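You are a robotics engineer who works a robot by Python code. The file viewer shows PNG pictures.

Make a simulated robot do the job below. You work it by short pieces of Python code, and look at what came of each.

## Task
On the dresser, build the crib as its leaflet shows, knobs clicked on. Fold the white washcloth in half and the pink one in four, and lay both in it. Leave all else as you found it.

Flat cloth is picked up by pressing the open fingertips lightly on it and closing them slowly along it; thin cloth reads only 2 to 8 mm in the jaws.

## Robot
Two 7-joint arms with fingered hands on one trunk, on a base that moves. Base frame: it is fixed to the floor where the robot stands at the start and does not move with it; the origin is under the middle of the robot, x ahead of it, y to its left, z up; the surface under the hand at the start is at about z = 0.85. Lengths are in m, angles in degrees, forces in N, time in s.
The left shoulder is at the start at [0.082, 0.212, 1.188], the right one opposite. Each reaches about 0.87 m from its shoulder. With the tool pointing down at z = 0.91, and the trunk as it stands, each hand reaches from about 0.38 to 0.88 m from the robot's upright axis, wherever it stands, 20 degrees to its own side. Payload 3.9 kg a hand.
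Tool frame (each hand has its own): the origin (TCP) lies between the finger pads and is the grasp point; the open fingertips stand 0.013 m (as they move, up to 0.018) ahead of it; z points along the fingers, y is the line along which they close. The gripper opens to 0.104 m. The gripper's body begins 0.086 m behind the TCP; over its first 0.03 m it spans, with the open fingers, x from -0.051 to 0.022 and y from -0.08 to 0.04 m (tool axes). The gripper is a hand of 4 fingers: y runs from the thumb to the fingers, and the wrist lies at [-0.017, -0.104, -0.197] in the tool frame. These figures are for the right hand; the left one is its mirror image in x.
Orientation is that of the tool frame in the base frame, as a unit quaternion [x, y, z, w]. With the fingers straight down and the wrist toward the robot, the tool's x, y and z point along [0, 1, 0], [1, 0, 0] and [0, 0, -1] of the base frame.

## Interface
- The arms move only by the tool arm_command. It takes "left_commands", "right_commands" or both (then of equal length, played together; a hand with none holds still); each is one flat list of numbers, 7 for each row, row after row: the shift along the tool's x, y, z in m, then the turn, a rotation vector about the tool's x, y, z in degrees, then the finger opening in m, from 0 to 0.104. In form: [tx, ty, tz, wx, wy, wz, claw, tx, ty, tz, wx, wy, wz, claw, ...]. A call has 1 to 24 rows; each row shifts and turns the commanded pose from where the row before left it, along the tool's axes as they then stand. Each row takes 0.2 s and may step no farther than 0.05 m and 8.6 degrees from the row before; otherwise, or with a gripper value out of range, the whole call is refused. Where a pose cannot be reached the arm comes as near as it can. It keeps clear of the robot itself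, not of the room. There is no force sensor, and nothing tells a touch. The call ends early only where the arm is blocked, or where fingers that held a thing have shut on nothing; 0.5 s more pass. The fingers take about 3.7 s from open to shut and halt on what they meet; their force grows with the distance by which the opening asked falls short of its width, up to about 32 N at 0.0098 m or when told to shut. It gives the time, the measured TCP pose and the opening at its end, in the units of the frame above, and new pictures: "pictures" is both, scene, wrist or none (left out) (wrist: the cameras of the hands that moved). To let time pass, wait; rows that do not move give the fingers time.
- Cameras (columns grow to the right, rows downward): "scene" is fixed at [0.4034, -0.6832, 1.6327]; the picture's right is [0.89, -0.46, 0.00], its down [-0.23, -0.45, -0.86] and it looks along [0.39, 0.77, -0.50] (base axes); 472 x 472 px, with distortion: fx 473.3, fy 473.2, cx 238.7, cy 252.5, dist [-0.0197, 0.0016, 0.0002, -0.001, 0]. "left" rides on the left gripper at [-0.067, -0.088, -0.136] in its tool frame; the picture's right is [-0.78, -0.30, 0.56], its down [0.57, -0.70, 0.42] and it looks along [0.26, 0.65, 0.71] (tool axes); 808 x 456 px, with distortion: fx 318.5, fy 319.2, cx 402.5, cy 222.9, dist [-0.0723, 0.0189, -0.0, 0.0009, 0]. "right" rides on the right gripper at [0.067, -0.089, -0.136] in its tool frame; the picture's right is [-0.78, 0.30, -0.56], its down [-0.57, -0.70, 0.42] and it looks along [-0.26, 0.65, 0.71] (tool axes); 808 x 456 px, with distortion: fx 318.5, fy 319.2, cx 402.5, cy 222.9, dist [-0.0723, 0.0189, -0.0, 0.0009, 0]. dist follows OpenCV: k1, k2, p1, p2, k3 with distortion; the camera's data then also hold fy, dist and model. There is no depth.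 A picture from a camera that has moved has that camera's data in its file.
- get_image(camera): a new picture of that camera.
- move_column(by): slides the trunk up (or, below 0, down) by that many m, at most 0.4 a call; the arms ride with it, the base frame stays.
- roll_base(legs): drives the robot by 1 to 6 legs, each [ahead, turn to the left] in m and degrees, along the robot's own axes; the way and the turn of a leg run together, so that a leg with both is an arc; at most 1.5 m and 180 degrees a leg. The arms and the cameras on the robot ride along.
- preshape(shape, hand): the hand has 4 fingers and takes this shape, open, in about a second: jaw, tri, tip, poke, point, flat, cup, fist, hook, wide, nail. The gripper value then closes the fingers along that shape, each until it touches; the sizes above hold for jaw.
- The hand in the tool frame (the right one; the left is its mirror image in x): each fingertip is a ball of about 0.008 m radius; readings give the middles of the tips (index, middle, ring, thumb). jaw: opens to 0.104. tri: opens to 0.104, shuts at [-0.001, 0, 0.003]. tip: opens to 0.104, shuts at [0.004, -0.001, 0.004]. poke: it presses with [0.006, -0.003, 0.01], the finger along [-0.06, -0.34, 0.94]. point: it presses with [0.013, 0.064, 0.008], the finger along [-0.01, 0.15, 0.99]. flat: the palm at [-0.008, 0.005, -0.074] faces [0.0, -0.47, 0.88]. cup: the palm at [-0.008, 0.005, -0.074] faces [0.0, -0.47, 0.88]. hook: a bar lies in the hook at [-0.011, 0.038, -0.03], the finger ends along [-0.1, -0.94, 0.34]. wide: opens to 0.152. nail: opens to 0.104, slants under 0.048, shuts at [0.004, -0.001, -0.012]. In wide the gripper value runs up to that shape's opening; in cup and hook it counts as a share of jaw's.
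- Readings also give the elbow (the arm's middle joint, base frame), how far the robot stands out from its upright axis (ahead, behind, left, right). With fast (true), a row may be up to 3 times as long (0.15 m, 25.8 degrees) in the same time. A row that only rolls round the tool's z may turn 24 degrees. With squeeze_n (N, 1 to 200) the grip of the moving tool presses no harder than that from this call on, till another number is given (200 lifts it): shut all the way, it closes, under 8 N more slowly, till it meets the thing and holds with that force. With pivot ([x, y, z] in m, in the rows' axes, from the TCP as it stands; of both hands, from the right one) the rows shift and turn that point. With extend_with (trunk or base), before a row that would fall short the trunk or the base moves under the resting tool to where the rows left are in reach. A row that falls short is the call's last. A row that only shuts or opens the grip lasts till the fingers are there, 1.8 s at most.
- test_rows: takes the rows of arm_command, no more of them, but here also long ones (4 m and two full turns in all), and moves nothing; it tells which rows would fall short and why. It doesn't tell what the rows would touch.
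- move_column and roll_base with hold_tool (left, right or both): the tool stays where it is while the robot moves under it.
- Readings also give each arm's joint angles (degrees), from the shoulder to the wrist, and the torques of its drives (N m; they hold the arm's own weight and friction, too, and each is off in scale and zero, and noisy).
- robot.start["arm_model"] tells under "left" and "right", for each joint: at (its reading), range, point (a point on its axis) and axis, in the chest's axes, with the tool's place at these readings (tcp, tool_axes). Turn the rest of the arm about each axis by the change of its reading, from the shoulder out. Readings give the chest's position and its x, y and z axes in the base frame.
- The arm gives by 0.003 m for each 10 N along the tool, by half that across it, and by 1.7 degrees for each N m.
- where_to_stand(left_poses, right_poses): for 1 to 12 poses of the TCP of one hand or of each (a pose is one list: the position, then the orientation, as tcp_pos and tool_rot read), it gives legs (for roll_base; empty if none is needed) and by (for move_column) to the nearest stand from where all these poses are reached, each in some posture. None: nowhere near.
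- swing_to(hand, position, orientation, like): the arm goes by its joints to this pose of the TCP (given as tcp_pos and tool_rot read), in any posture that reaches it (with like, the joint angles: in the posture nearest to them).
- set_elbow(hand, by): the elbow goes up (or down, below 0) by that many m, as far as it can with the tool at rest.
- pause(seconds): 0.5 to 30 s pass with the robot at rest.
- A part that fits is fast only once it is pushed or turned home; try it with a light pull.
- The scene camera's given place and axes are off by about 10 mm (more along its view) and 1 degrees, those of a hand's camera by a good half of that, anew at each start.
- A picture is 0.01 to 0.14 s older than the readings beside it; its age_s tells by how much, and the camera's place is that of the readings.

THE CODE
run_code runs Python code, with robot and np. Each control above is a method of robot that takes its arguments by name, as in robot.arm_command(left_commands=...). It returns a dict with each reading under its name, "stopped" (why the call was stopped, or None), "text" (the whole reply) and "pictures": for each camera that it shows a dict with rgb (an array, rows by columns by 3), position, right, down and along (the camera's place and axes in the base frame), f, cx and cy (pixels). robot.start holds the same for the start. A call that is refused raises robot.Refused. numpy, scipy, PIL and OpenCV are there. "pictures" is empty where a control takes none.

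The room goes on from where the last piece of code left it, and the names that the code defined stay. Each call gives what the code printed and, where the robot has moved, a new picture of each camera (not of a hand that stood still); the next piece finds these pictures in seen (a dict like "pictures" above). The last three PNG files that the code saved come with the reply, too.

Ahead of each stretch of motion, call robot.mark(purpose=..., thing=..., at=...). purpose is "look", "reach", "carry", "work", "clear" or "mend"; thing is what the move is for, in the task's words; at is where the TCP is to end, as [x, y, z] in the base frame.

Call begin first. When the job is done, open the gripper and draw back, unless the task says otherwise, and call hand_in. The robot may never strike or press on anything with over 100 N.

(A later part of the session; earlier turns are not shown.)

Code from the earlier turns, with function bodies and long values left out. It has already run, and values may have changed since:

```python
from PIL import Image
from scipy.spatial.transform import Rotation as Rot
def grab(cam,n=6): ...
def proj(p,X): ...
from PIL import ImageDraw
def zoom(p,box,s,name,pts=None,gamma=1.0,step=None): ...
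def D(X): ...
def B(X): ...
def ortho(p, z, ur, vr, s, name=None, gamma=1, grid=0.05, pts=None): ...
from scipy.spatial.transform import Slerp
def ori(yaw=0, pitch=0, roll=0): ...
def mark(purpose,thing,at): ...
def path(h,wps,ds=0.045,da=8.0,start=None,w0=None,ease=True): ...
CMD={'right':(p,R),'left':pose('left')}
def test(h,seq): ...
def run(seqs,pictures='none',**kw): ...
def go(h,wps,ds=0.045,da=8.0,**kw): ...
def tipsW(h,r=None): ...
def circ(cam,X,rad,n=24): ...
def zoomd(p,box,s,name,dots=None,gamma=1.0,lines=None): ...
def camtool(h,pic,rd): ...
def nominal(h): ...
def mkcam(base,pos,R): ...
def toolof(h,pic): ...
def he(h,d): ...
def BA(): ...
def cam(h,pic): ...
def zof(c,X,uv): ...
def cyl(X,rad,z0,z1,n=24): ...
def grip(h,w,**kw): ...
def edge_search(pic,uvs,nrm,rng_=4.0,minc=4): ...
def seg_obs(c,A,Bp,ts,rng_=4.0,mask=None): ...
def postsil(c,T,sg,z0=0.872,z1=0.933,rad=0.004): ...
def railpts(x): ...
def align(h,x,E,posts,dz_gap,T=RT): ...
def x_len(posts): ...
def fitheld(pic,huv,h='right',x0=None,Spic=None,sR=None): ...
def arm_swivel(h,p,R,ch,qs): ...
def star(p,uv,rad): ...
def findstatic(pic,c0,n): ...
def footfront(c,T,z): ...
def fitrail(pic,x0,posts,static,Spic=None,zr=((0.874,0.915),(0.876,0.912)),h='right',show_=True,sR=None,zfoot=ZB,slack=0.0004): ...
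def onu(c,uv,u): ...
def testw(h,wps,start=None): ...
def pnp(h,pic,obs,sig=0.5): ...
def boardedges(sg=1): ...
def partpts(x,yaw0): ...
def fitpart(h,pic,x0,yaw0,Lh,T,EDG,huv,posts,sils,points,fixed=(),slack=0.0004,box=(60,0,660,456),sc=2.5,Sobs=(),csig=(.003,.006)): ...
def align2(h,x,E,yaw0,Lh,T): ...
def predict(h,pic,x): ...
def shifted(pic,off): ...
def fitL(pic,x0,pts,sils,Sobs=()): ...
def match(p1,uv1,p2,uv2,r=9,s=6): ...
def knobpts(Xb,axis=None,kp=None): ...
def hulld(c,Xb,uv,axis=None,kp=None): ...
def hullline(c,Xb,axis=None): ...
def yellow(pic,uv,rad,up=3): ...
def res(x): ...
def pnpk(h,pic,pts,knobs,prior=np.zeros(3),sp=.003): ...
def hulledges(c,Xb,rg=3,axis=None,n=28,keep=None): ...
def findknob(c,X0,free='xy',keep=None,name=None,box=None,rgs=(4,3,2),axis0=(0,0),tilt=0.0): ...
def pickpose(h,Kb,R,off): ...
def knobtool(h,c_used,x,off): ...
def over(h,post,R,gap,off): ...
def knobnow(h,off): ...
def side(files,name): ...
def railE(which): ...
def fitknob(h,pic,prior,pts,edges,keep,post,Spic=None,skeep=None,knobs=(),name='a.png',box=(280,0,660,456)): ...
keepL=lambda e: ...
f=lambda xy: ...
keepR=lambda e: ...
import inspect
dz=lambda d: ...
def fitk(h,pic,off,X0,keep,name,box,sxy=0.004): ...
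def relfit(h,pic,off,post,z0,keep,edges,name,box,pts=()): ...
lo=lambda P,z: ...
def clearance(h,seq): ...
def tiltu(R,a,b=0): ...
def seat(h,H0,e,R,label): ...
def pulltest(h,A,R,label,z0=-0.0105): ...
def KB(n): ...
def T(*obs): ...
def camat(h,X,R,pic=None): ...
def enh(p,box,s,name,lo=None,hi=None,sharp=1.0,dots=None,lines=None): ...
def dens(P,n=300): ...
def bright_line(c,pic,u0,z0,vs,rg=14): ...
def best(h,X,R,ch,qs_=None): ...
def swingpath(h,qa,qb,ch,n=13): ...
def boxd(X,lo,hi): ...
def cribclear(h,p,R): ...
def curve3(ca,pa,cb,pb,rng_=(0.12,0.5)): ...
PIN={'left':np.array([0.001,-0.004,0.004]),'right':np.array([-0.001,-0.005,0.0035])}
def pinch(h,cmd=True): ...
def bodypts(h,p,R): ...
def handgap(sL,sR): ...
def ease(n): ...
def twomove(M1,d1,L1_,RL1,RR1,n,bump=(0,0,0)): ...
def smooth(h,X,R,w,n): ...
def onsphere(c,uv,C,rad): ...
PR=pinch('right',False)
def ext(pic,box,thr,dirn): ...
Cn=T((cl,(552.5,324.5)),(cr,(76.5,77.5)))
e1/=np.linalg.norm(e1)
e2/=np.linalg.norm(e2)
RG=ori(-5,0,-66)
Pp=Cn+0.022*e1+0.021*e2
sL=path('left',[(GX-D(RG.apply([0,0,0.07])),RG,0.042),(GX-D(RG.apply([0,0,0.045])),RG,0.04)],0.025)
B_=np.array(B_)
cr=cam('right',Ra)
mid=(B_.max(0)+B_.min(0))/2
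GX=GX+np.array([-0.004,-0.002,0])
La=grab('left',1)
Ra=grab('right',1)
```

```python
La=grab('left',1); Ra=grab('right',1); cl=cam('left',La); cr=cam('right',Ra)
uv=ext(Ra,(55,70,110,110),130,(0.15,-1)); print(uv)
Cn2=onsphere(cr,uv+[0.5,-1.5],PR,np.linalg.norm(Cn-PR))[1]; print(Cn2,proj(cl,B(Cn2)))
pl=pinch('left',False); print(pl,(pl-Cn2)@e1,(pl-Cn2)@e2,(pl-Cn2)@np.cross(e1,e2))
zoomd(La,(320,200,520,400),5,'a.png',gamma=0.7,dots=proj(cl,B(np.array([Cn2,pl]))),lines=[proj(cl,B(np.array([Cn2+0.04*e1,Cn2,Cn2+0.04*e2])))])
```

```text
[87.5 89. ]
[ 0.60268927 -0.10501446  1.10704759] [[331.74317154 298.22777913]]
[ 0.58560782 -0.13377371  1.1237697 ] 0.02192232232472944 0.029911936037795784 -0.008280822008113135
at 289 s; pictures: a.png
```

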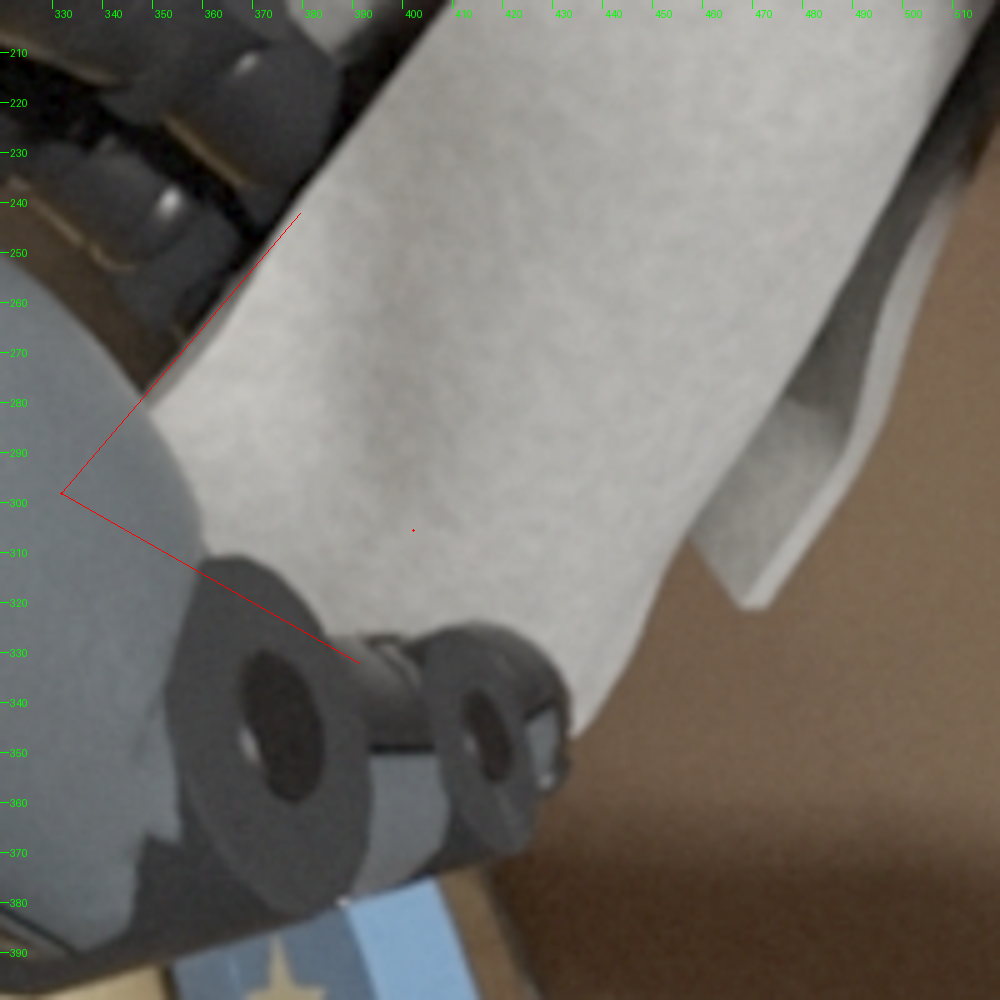

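```python
GX2=GX+np.array([0.006,0.004,-0.001])
r=run({'left':[(B(GX2),RG,0.03),(B(GX2),RG,0.0),(B(GX2),RG,0.0)]},squeeze_n=20); print(r['left_fingertips'])
La=grab('left',1); Ra=grab('right',1)
zoom(La,(320,200,520,400),5,'a.png',gamma=0.7); zoom(Ra,(0,0,260,240),4.2,'b.png',gamma=.7)
print(np.linalg.norm(pinch('left')-pinch('right')))
sL,sR=twomove([0.60,-0.07,1.225],[0,1,0],0.192,ori(-20,0,0),ori(20,0,0),20)
print(test('left',sL),test('right',sR),handgap(sL,sR),clearance('left',sL),clearance('right',sR))
```

```text
left at [ 0.596  -0.1262  1.126 ] err mm [-0.8 -0.1  0.5] deg [0.12 0.1  0.12] w 0.0 q [28.1, 32.9, -52.1, 110.7, 26.0, -28.3, 92.4] elb [0.29 0.34 1.15] t 291.9
[[-0.0074, 0.0032, 0.0038], [0.011, 0.0005, 0.0047], [0.0297, -0.0065, -0.0613], [0.0002, -0.0101, 0.0037]]
0.19457075820912417
every row is in reach every row is in reach 0.066 0.03 0.036
at 292 s; pictures: scene, left, a.png, b.png
```

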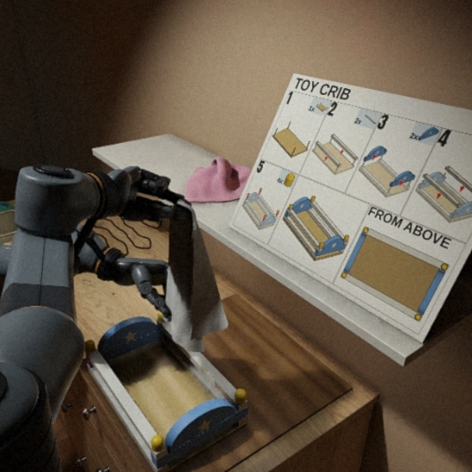

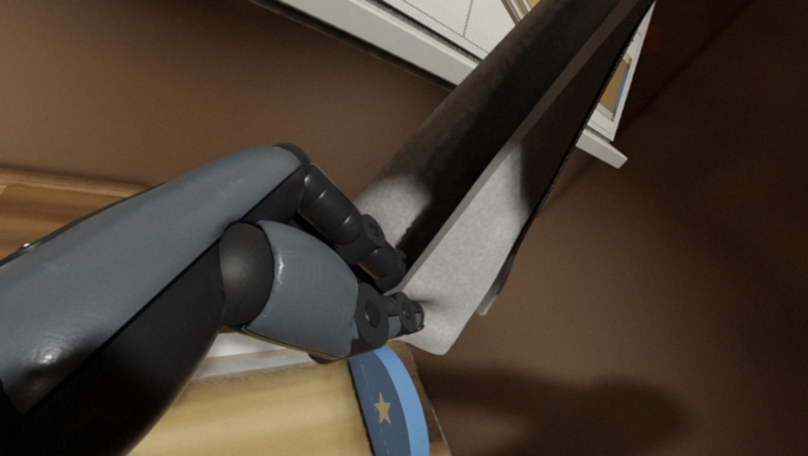

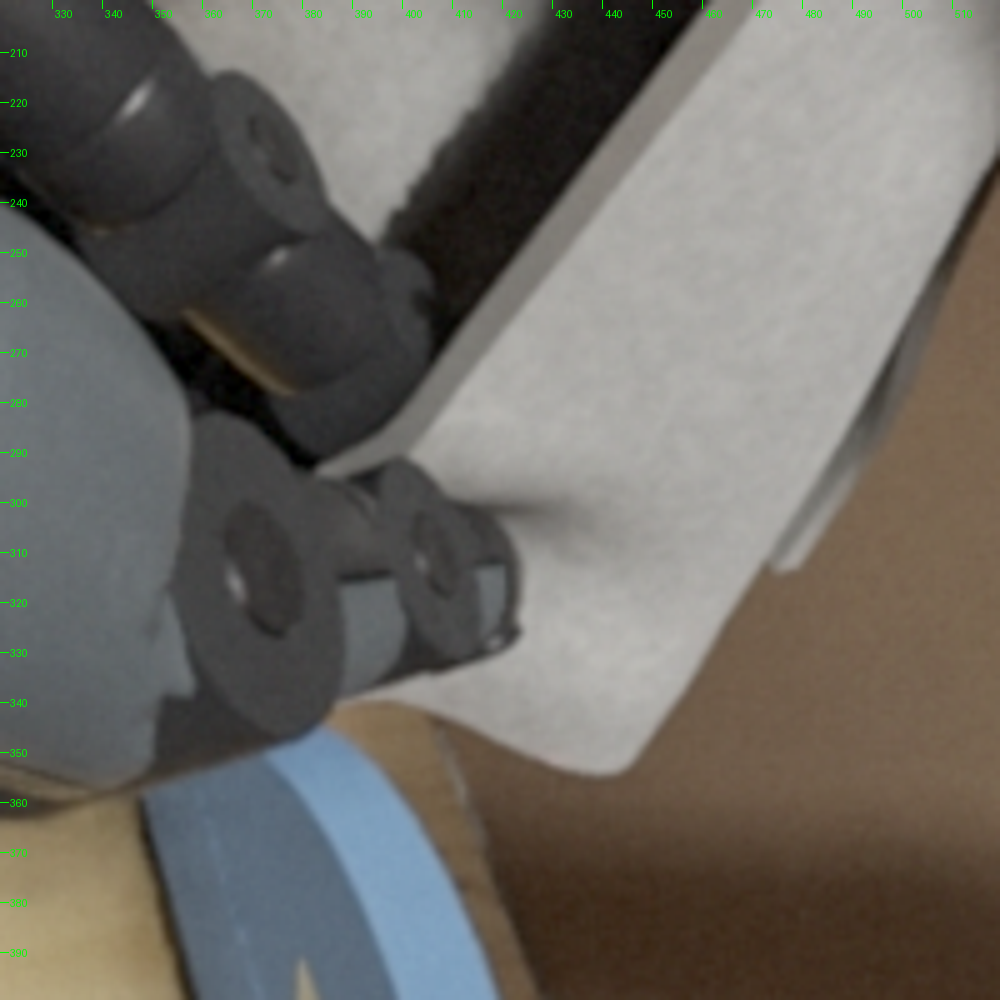

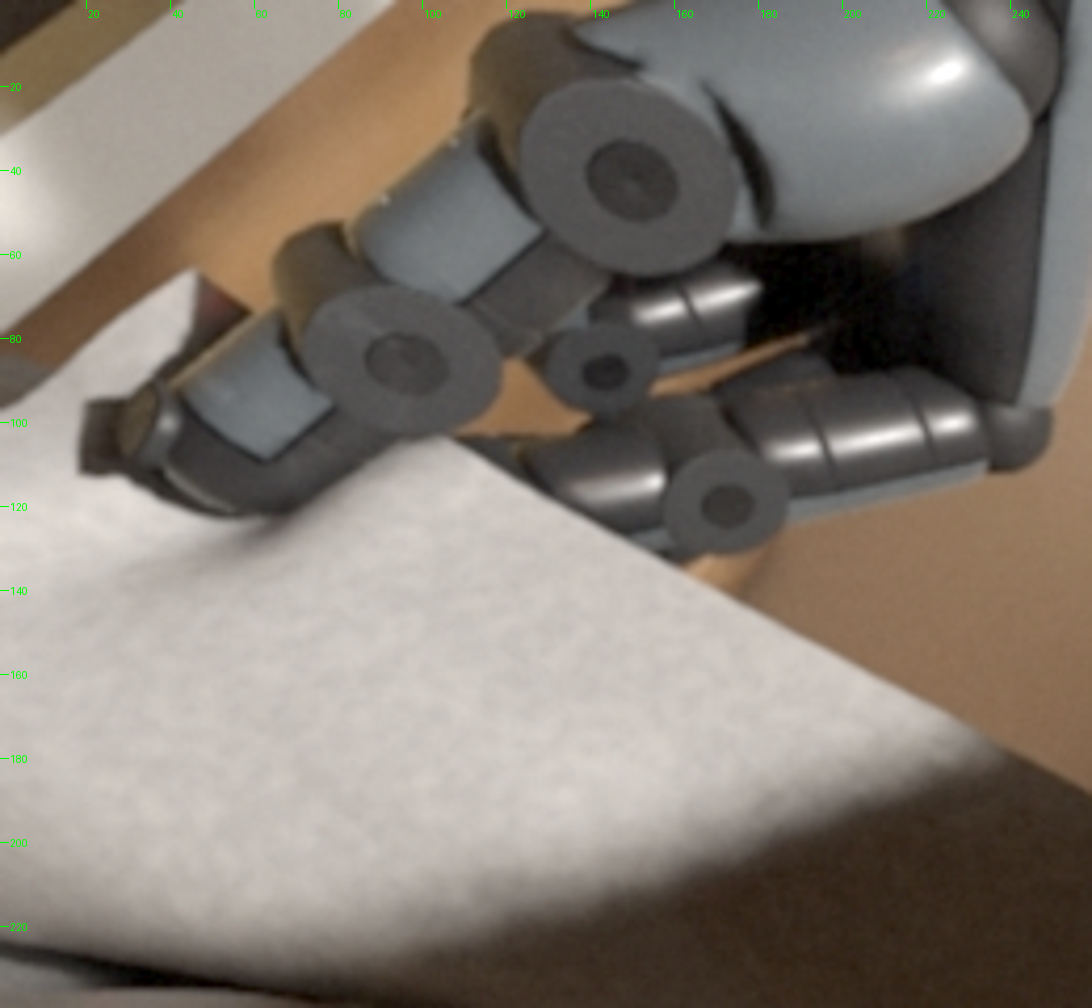

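```python
sL,sR=twomove([0.60,-0.07,1.215],[0,1,0],0.191,ori(-20,0,0),ori(20,0,0),20)
mark('work','spread the white washcloth',D(sR[-1][0]))
r=run({'left':sL,'right':sR}); print(r['left_fingertips'],r['right_fingertips'])
robot.pause(seconds=0.6)
La=grab('left',1); Sa=grab('scene',1); Ra=grab('right',1)
zoom(La,(300,0,808,456),2.4,'a.png',gamma=0.8); zoom(Ra,(0,0,508,456),2.4,'c.png',gamma=.8)
```

```text
left at [0.6022 0.0234 1.2187] err mm [-1.2  0.2 -0.3] deg [-0.16  0.04  0.22] w 0.0 q [68.6, 58.5, -60.3, 125.5, 56.0, -76.2, 62.9] elb [0.37 0.39 1.36] t 296.8
right at [ 0.6037 -0.1628  1.2183] err mm [-0.7  0.  -0.2] deg [-0.03  0.32 -0.02] w 0.0 q [57.3, 78.2, -50.6, 130.3, 65.1, -66.3, 49.7] elb [ 0.29 -0.48  1.38] t 296.8
[[-0.0074, 0.0032, 0.0038], [0.0109, 0.0009, 0.0046], [0.0299, -0.0043, -0.064], [0.0002, -0.0101, 0.0037]] [[0.0066, 0.0026, 0.0035], [-0.0111, 0.0003, 0.0042], [-0.03, -0.0045, -0.0647], [-0.0009, -0.009, 0.0028]]
at 297 s; pictures: scene, right, left, a.png, c.png
```

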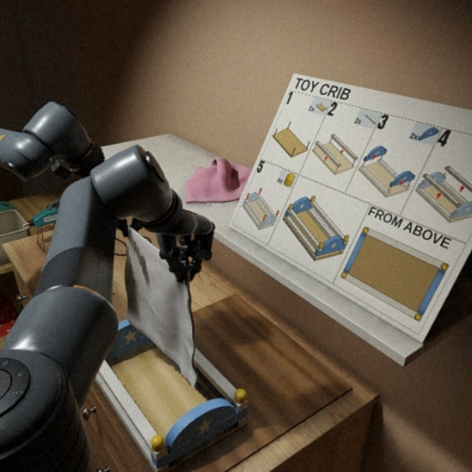

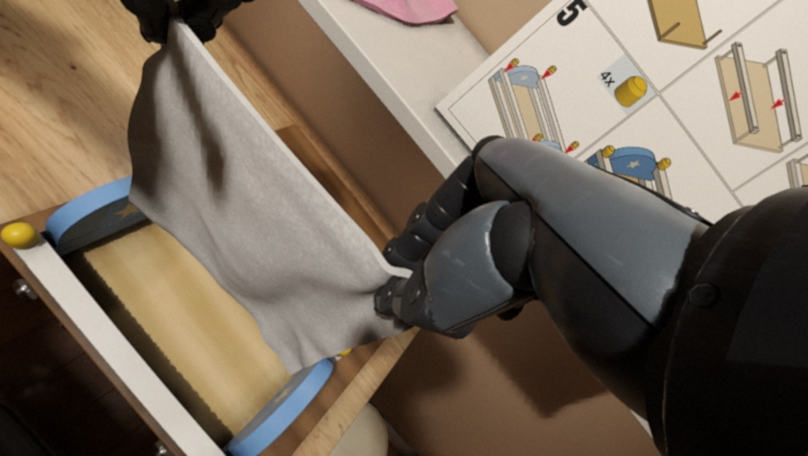

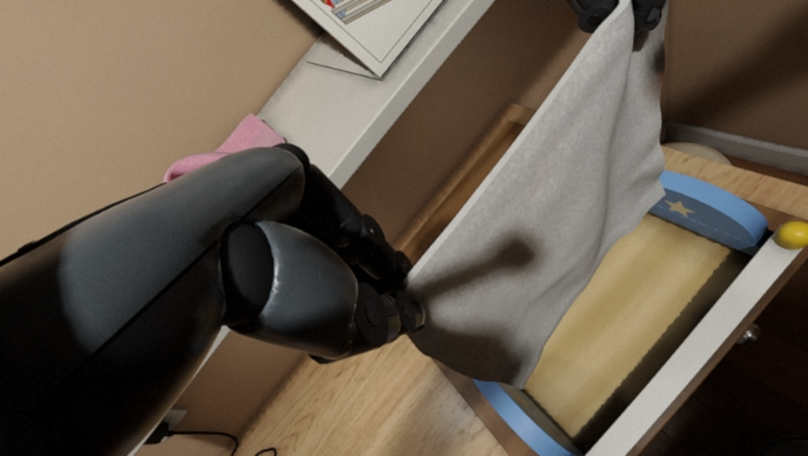

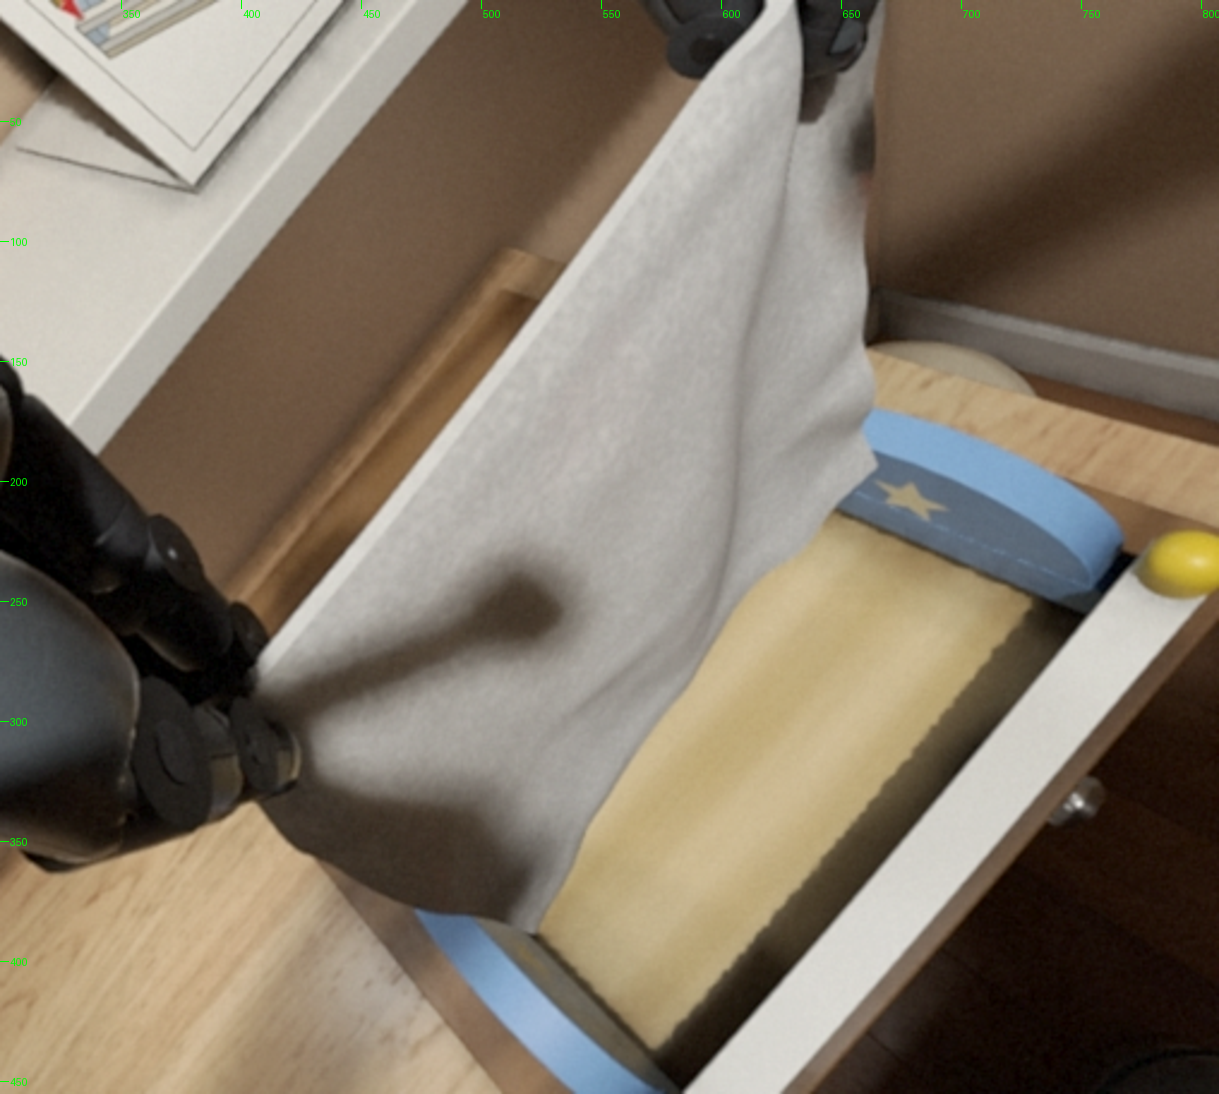

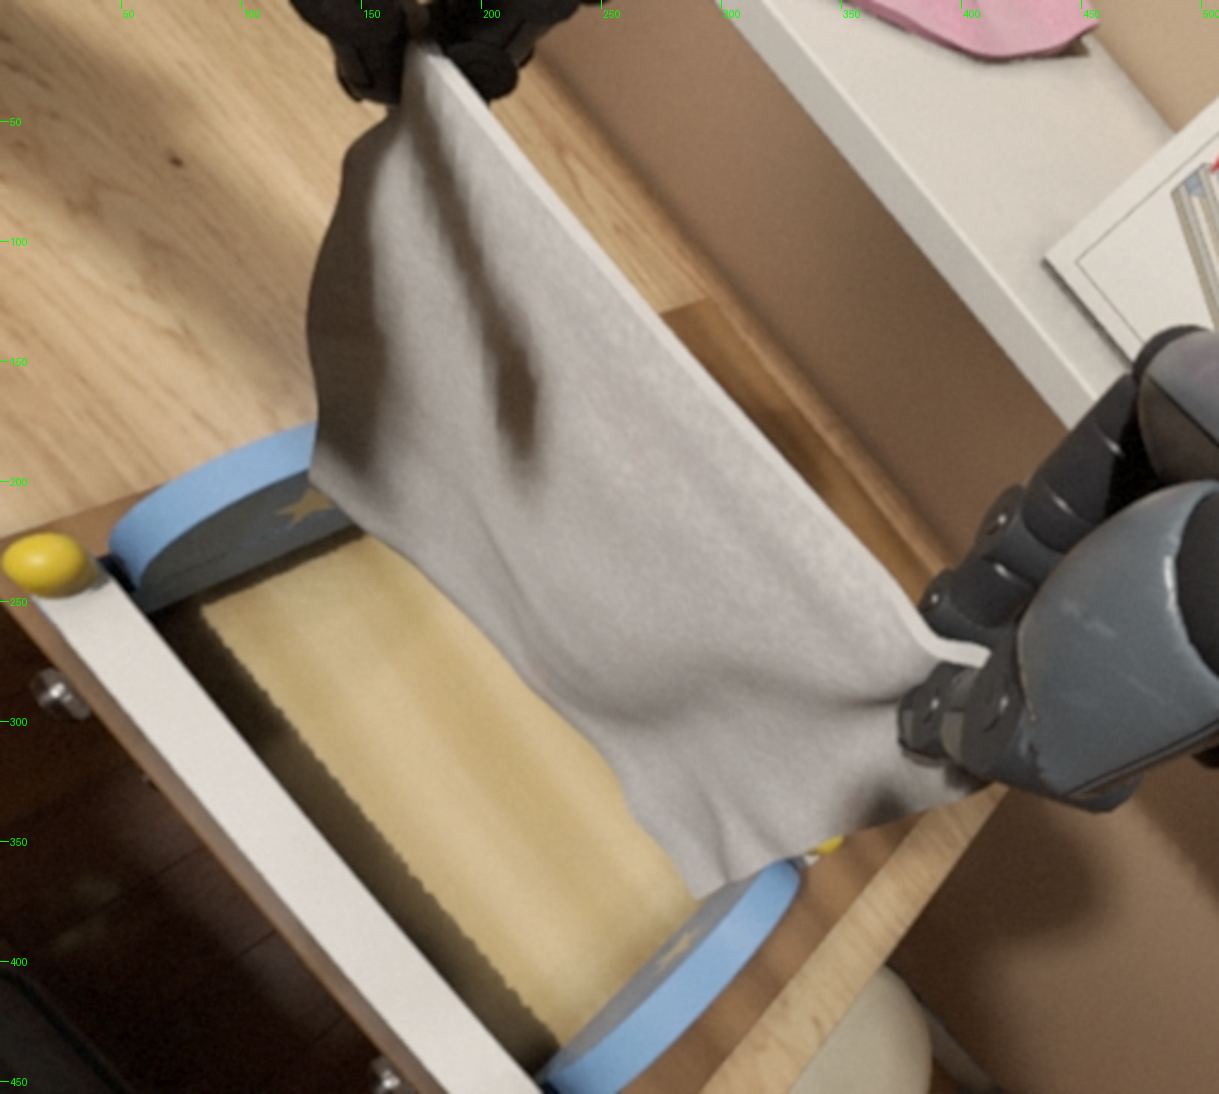

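```python
La=grab('left',2); Sa=grab('scene',2); Ra=grab('right',2)
cl=cam('left',La); cr=cam('right',Ra); cs=cam('scene',Sa)
def mosaic(items,name,s=6):
    ims=[]
    for pic,uv,rad in items:
        zoom(pic,(int(uv[0])-rad,int(uv[1])-rad,int(uv[0])+rad,int(uv[1])+rad),s*40/rad if rad!=40 else s,'_t.png',gamma=.7,step=10); ims.append(Image.open('_t.png').copy())
    w_=max(i.width for i in ims); h_=max(i.height for i in ims); nc=2 if len(ims)<=4 else 3
    I=Image.new('RGB',(w_*nc,h_*int(np.ceil(len(ims)/nc))))
    for k,im in enumerate(ims): I.paste(im,((k%nc)*w_,(k//nc)*h_))
    I.save(name)
mosaic([(La,(524,388),40),(Ra,(128,200),40),(La,(665,193),40),(Ra,(289,373),40)],'a.png')
print(pinch('left',False),pinch('right',False))
```

```text
[0.59874375 0.02563883 1.21469624] [ 0.59930823 -0.16545655  1.21482591]
at 297 s; pictures: _t.png, a.png
```

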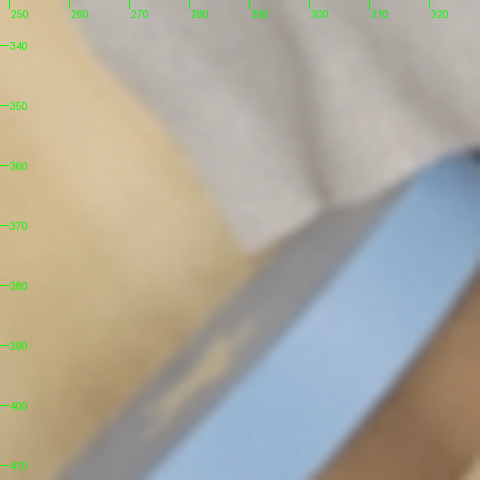

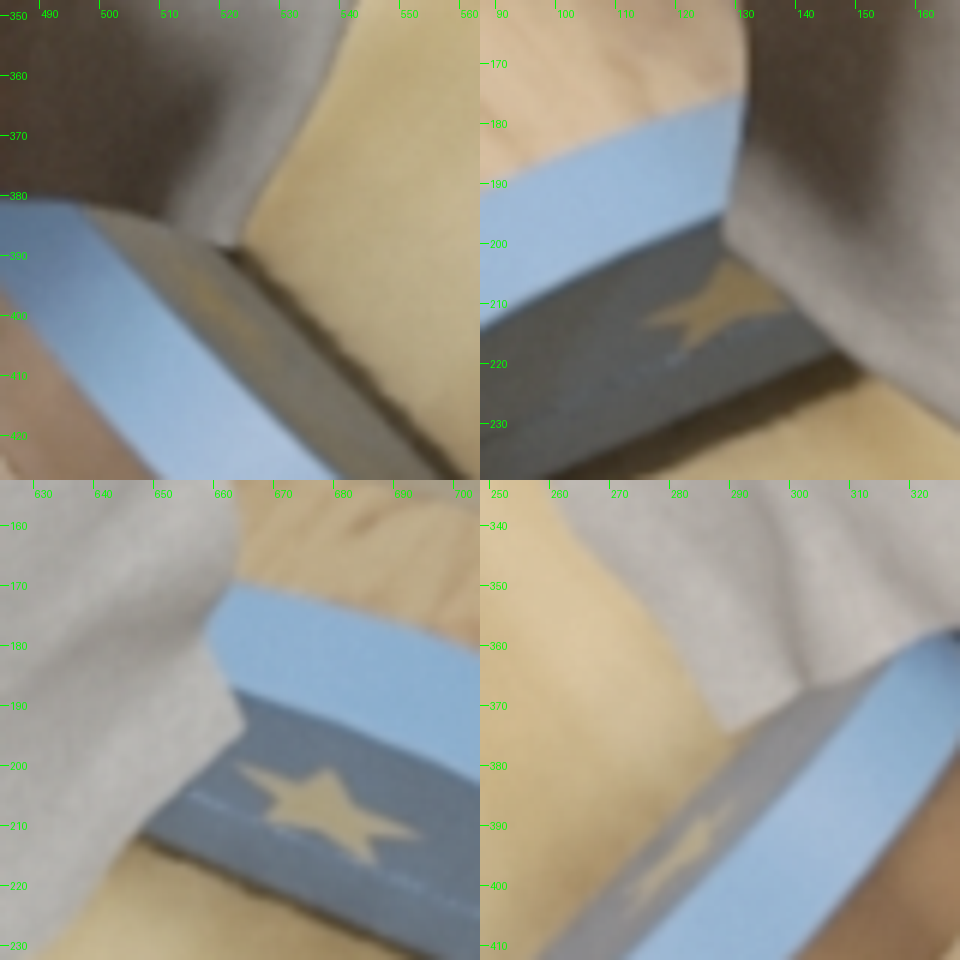

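```python
BL=T((cl,(523.5,388.5)),(cr,(127.7,199.7))); BR=T((cl,(665.3,193.5)),(cr,(290,374.7)))
print(np.linalg.norm(BL-BR),np.linalg.norm(BL-pinch('left',False)),np.linalg.norm(BR-pinch('right',False)))
for uv in ((430,254),(480,194),(540,118),(590,42)): print(D(onu(cl,np.array(uv,float),0.602)).round(3),end=' ')
print()
for uv in ((200,42),(260,118),(320,182),(380,252)): print(D(onu(cr,np.array(uv,float),0.602)).round(3),end=' ')
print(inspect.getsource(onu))
for n in ('FL','FR','NL','NR'): print(n,proj(cl,KB(n)+dz(0.012)).round(1),proj(cr,KB(n)+dz(0.012)).round(1))
```

```text
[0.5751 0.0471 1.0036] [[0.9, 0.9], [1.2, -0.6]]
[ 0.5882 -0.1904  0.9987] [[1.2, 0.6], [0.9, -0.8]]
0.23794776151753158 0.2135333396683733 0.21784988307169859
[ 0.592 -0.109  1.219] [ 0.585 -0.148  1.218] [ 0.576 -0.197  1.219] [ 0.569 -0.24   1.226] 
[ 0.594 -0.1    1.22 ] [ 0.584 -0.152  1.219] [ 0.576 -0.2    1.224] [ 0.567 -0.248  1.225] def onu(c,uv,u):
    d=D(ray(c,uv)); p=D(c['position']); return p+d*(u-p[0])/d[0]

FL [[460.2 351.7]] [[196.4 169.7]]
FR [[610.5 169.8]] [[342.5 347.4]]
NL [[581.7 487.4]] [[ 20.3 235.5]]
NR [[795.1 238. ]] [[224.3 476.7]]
at 297 s; pictures: none, as the robot has not moved
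```

```python
def simfold(wps,Lg=0.02,mu=0.6,L=0.24,Lp=0.216,N=30,th=0.004,release=True,x0=None,snap=None):
    """2D strip; wps: (t,x,z,angle of exit from vertical toward +x). floor z=0. node 0 = lower hem"""
    ds=L/N; ip=int(round(Lp/ds)); wps=np.array(wps,float); dt=2e-4; g=9.81; Bn=g*Lg**3; ks=(14/ds)**2
    P=np.stack([np.full(N+1,wps[0,1]),wps[0,2]-ip*ds+ds*np.arange(N+1)],1); V=np.zeros_like(P); T_=wps[-1,0]+(1.2 if release else 0.5); shots=[]; k=0
    fl=np.where(np.arange(N+1)>N*0.6,1.5*th,0.5*th)
    for it in range(int(T_/dt)):
        t=it*dt; d=P[1:]-P[:-1]; l=np.hypot(d[:,0],d[:,1]); e=d/l[:,None]; F=np.zeros_like(P); F[:,1]=-g
        dv=((V[1:]-V[:-1])*e).sum(1); fs=(ks*(l-ds)+300*dv)[:,None]*e; F[:-1]+=fs; F[1:]-=fs
        n=np.stack([-e[:,1],e[:,0]],1); a=np.arctan2(e[:-1,0]*e[1:,1]-e[:-1,1]*e[1:,0],(e[:-1]*e[1:]).sum(1)); om=((V[1:]-V[:-1])*n).sum(1)/ds
        M=Bn/ds**2*(a+0.02*(om[1:]-om[:-1])); tq=np.r_[M,0]-np.r_[0,M]; fb=tq[:,None]*n/ds; F[1:]+=fb; F[:-1]-=fb
        V+=dt*(F-2.0*V)
        pen=(P[:,1]+dt*V[:,1]-fl); c=pen<0; J=np.where(c,-pen/dt,0); V[:,1]+=J; V[:,0]-=np.sign(V[:,0])*np.minimum(np.abs(V[:,0]),mu*J)
        P+=dt*V
        if t<wps[-1,0]+0.4 or not release:
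            x,z,an=[np.interp(t,wps[:,0],wps[:,j]) for j in (1,2,3)]; u_=np.array([-np.sin(np.radians(an)),np.cos(np.radians(an))])
            for j in (0,1): q=np.array([x,z])+u_*ds*j; V[ip+j]=0; P[ip+j]=q
        if k<len(wps) and t>=wps[k,0]+(0.35 if k==len(wps)-1 else 0): shots.append(P.copy()); k+=1
    return shots+[P.copy()]
def drawsim(runs,name,s=2200):
    I=Image.new('RGB',(400*len(runs),560),'white'); d=ImageDraw.Draw(I)
    for k,sh in enumerate(runs):
        f=lambda p:(k*400+70+p[0]*s,540-p[1]*s)
        for x in np.arange(0,0.15,0.02): d.line([f((x,0)),f((x,0.24))],fill=(230,230,230))
        for i,P in enumerate(sh): d.line([f(p) for p in P],fill=(255,0,0) if i==len(sh)-1 else (0,int(200*i/len(sh)),255-int(200*i/len(sh))),width=2)
    I.save(name)
import time; t0=time.time()
wp=[(0,0,0.225,0),(0.4,0.005,0.214,0),(0.8,0.04,0.2,0),(1.3,0.08,0.165,0),(1.8,0.108,0.125,0),(2.2,0.105,0.10,0),(2.6,0.08,0.075,0),(3.0,0.05,0.05,0),(3.4,0.035,0.03,0)]
runs=[simfold(wp,Lg) for Lg in (0.014,0.02,0.027)]; print(time.time()-t0)
for sh in runs: print('hem',sh[-1][0].round(3),'top',sh[-1][-1].round(3),'tip',sh[-1][:,0].max().round(3),'h',sh[-1][:,1].max().round(3))
drawsim(runs,'a.png')
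```

```text
3.6917619705200195
hem [0.001 0.002] top [-0.004  0.006] tip 0.114 h 0.015
hem [0.001 0.002] top [-0.003  0.006] tip 0.113 h 0.02
hem [0.058 0.002] top [0.076 0.006] tip 0.159 h 0.027
at 297 s; pictures: a.png
```

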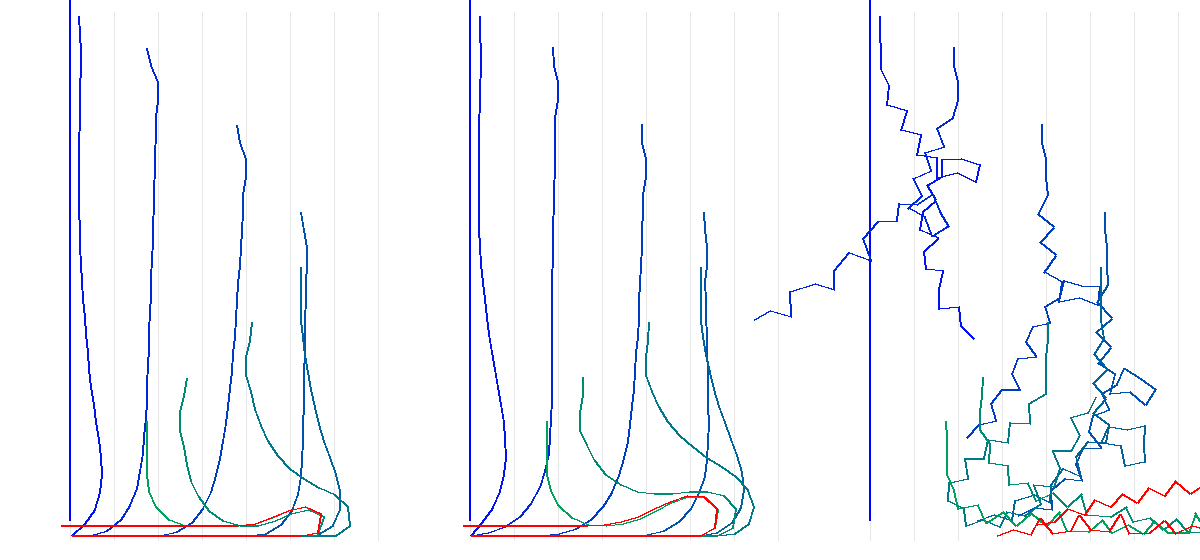

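```python
from scipy.interpolate import PchipInterpolator
def twopath(pts,step=0.014,V0=-0.0695,Ld=0.191,dl=(0,0,0),w=0.,Rs=None):
    """pts: (u,z[,pitch]) of the pinches; hem along v"""
    a,b=pinch('left'),pinch('right'); M0=(a+b)/2
    P=np.array([[M0[0],M0[2]]]+[p[:2] for p in pts]); s=np.r_[0,np.cumsum(np.linalg.norm(np.diff(P,axis=0),axis=1))]; f=PchipInterpolator(s,P)
    n=int(np.ceil(s[-1]/step)); t=np.linspace(0,1,n+1)[1:]; k=t-np.sin(2*np.pi*t)/(2*np.pi)*0.5
    R0=(CMD['left'][1],CMD['right'][1]); Rs=Rs or R0; sl=[Slerp([0,1],Rot.concatenate([R0[i],Rs[i]])) for i in (0,1)]
    oa=a-M0; ob=b-M0; oa1=np.array([0,Ld/2,0])+dl; ob1=np.array([0,-Ld/2,0]); sL=[];sR=[]
    for kk in k:
        kk=min(kk,1); u,z=f(kk*s[-1]); q=min(1,2*kk); M=np.array([u,M0[1]+(V0-M0[1])*q,z])
        sL.append((B(M+oa+(oa1-oa)*q)-sl[0](kk).apply(PIN['left']),sl[0](kk),w)); sR.append((B(M+ob+(ob1-ob)*q)-sl[1](kk).apply(PIN['right']),sl[1](kk),w))
    return sL,sR
sL,sR=twopath([(0.58,1.145),(0.545,1.108),(0.536,1.094)],0.014)
print(len(sL),test('left',sL),test('right',sR),handgap(sL,sR))
for X in ([0.633,0.0255,1.0],[0.563,0.0255,0.904]): print(testw('left',[(D(sL[-1][0]),sL[-1][1],0),(np.array(X),sL[-1][1],0)]),testw('right',[(D(sR[-1][0]),sR[-1][1],0),(np.array(X)-[0,0.191,0],sR[-1][1],0)]))
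```

```text
11 every row is in reach every row is in reach 0.065
every row is in reach every row is in reach
every row is in reach every row is in reach
at 297 s; pictures: scene
```

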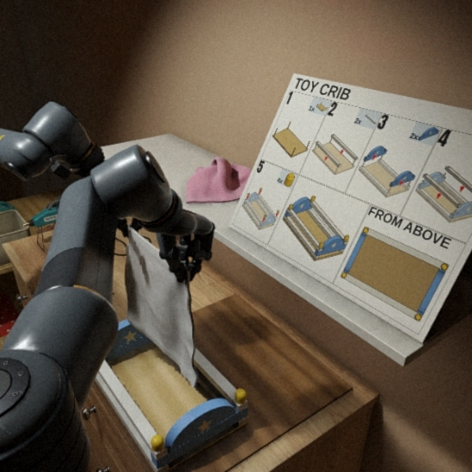

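```python
sL,sR=twopath([(0.582,1.15),(0.55,1.112),(0.538,1.09),(0.565,1.069),(0.603,1.036),(0.63,0.997)],0.012,dl=(0,0,-0.002))
print(len(sL),test('left',sL[:24]),test('right',sR[:24]))
mark('work','fold the white washcloth in half, into the crib',D(sR[-1][0]))
r=run({'left':sL,'right':sR}); print(r['left_fingertips'],r['right_fingertips'])
La=grab('left',2); Sa=grab('scene',2); Ra=grab('right',2)
zoom(Sa,(70,280,270,472),5,'c.png',gamma=.7)
```

```text
23 every row is in reach every row is in reach
left at [0.633  0.0236 0.9994] err mm [-0.4 -0.   0.4] deg [-0.16  0.04  0.22] w 0.0 q [53.7, 47.5, -77.4, 106.4, 29.0, -55.7, 66.7] elb [0.36 0.37 1.26] t 302.4
right at [ 0.6336 -0.1616  0.9992] err mm [-0.8  0.7 -1.3] deg [-0.03  0.32 -0.12] w 0.0 q [41.5, 61.8, -65.9, 111.5, 34.4, -48.9, 52.9] elb [ 0.3  -0.46  1.27] t 302.4
[[-0.0074, 0.0032, 0.0038], [0.0109, 0.0009, 0.0046], [0.0299, -0.0043, -0.064], [0.0002, -0.0101, 0.0037]] [[0.0066, 0.0026, 0.0035], [-0.0111, 0.0003, 0.0042], [-0.03, -0.0045, -0.0647], [-0.0009, -0.009, 0.0028]]
at 303 s; pictures: scene, right, left, c.png
```

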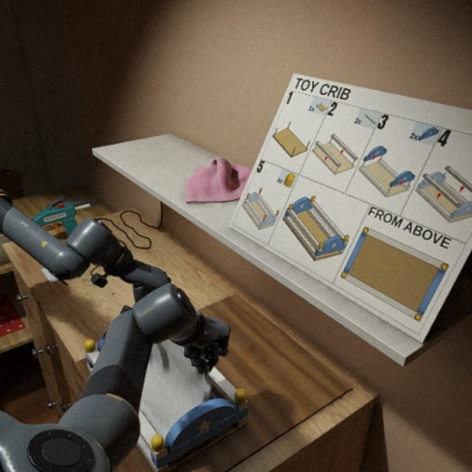

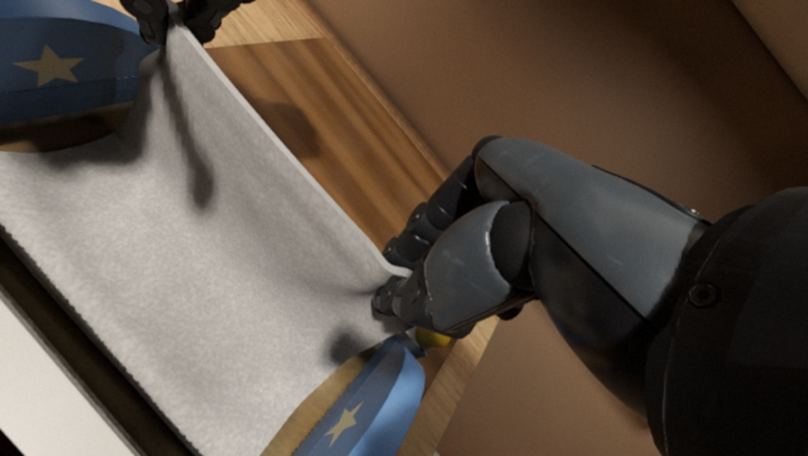

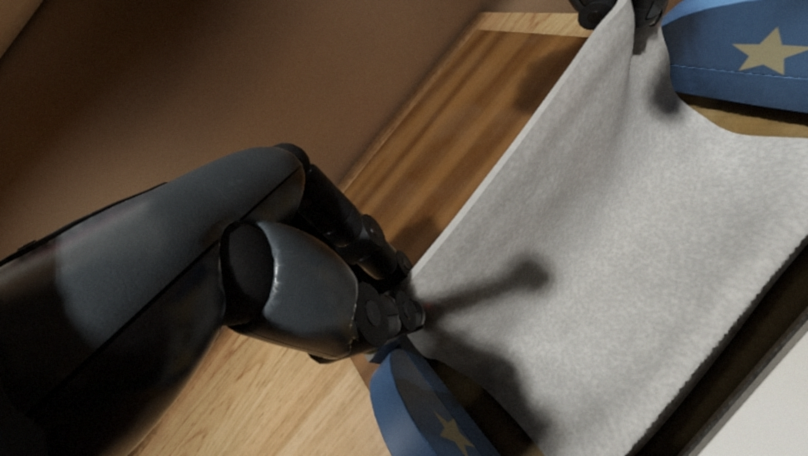

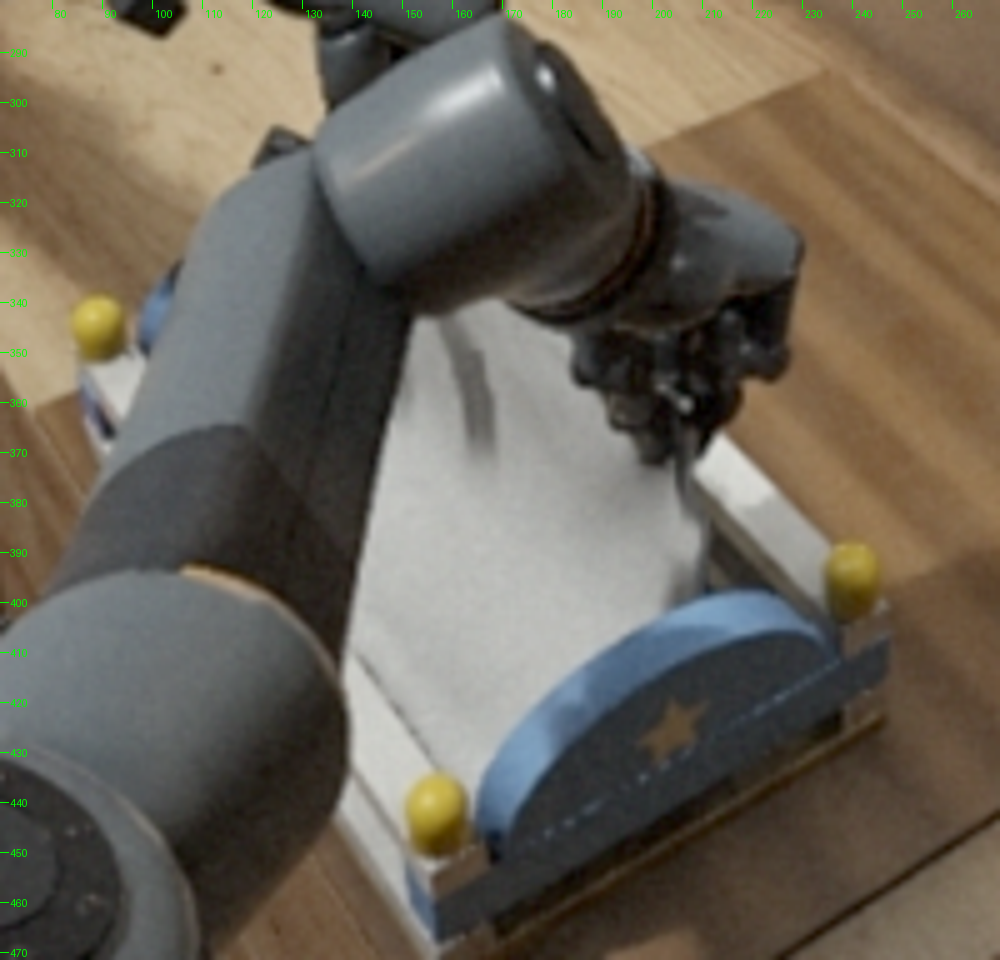

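```python
La=grab('left',8); Ra=grab('right',8); cl=cam('left',La); cr=cam('right',Ra)
ortho(cl,0.873,(0.48,0.66),(-0.23,0.09),3600,'a.png',gamma=0.45,grid=0.02); ortho(cr,0.873,(0.48,0.66),(-0.23,0.09),3600,'b.png',gamma=0.45,grid=0.02)
```

```text
at 303 s; pictures: a.png, b.png
```

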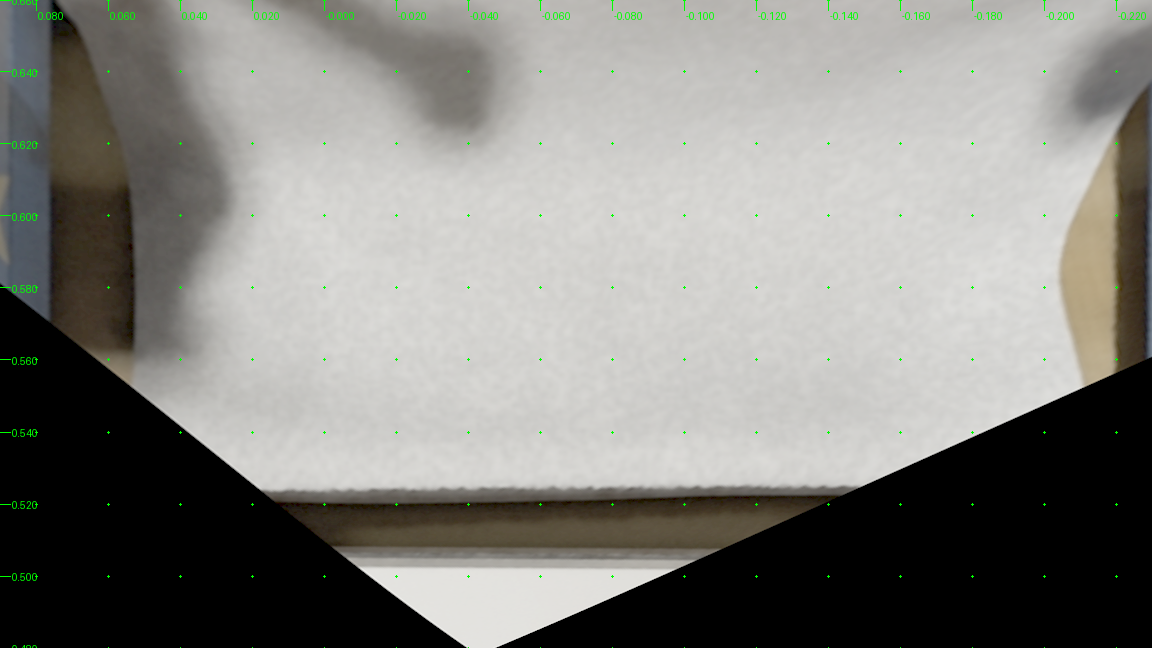

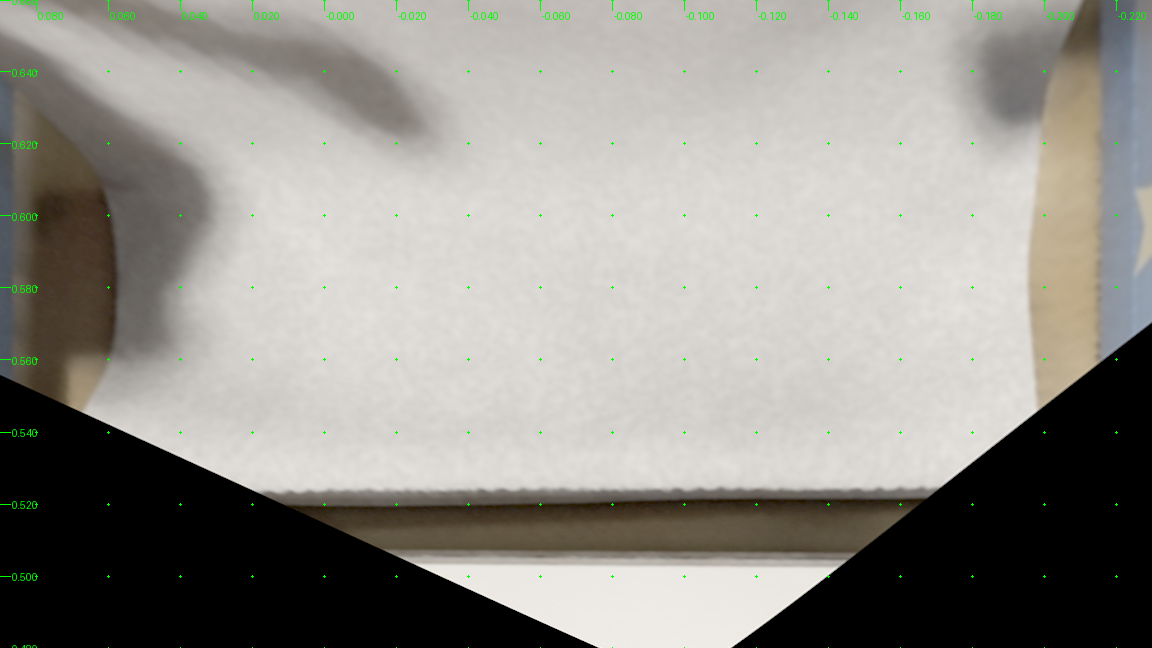

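```python
wp=[(0,0,0.225,0),(0.4,0.005,0.214,0),(0.8,0.04,0.2,0),(1.3,0.08,0.165,0),(1.8,0.108,0.125,0),(2.2,0.104,0.10,0),(2.6,0.083,0.074,0),(3.0,0.058,0.05,0),(3.4,0.043,0.033,0)]
for Lg in (0.015,0.02):
    sh=simfold(wp,Lg,L=0.245,Lp=0.2156,N=25); print('hem',sh[-1][0].round(3),'top',sh[-1][-1].round(3),'tip',sh[-1][:,0].max().round(3),'h',sh[-1][:,1].max().round(3))
sL,sR=twopath([(0.626,0.972),(0.605,0.946),(0.58,0.922),(0.565,0.905)],0.011,dl=(0.001,0,0.002))
print(len(sL),test('left',sL),test('right',sR))
mark('work','fold the white washcloth in half',D(sR[-1][0]))
r=run({'left':sL,'right':sR}); print(r['left_fingertips'],r['right_fingertips'],r['left_joint torques'],r['right_joint torques'])
La=grab('left',6); Sa=grab('scene',4); Ra=grab('right',6)
zoom(La,(300,0,808,456),2.4,'a.png',gamma=0.7); zoom(Ra,(0,0,508,456),2.4,'b.png',gamma=.7); zoom(Sa,(70,280,270,472),5,'c.png',gamma=.7)
```

```text
hem [0.    0.002] top [-0.002  0.006] tip 0.117 h 0.015
hem [0.001 0.002] top [-0.003  0.006] tip 0.116 h 0.02
11 every row is in reach every row is in reach
left at [0.5688 0.0245 0.9109] err mm [-0.7  0.9 -0.1] deg [-0.26 -0.02  0.22] w 0.0 q [42.1, 45.2, -82.2, 105.4, 11.4, -52.8, 74.9] elb [0.32 0.37 1.21] t 305.2
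right at [ 0.5682 -0.1618  0.908 ] err mm [-1.1  0.6 -0.5] deg [ 0.07  0.09 -0.22] w 0.0 q [27.7, 58.8, -68.5, 110.2, 14.6, -43.5, 61.1] elb [ 0.25 -0.46  1.22] t 305.2
[[-0.0074, 0.0032, 0.0038], [0.0109, 0.0009, 0.0046], [0.0299, -0.0043, -0.064], [0.0002, -0.0101, 0.0037]] [[0.0066, 0.0026, 0.0035], [-0.0111, 0.0003, 0.0042], [-0.03, -0.0045, -0.0647], [-0.0009, -0.009, 0.0028]] [17.3, 4.18, 10.36, 6.15, -1.11, 0.23, -0.07] [12.33, 6.47, 7.8, 4.61, -0.97, 0.43, 0.08]
at 305 s; pictures: scene, right, left, a.png, b.png, c.png
```

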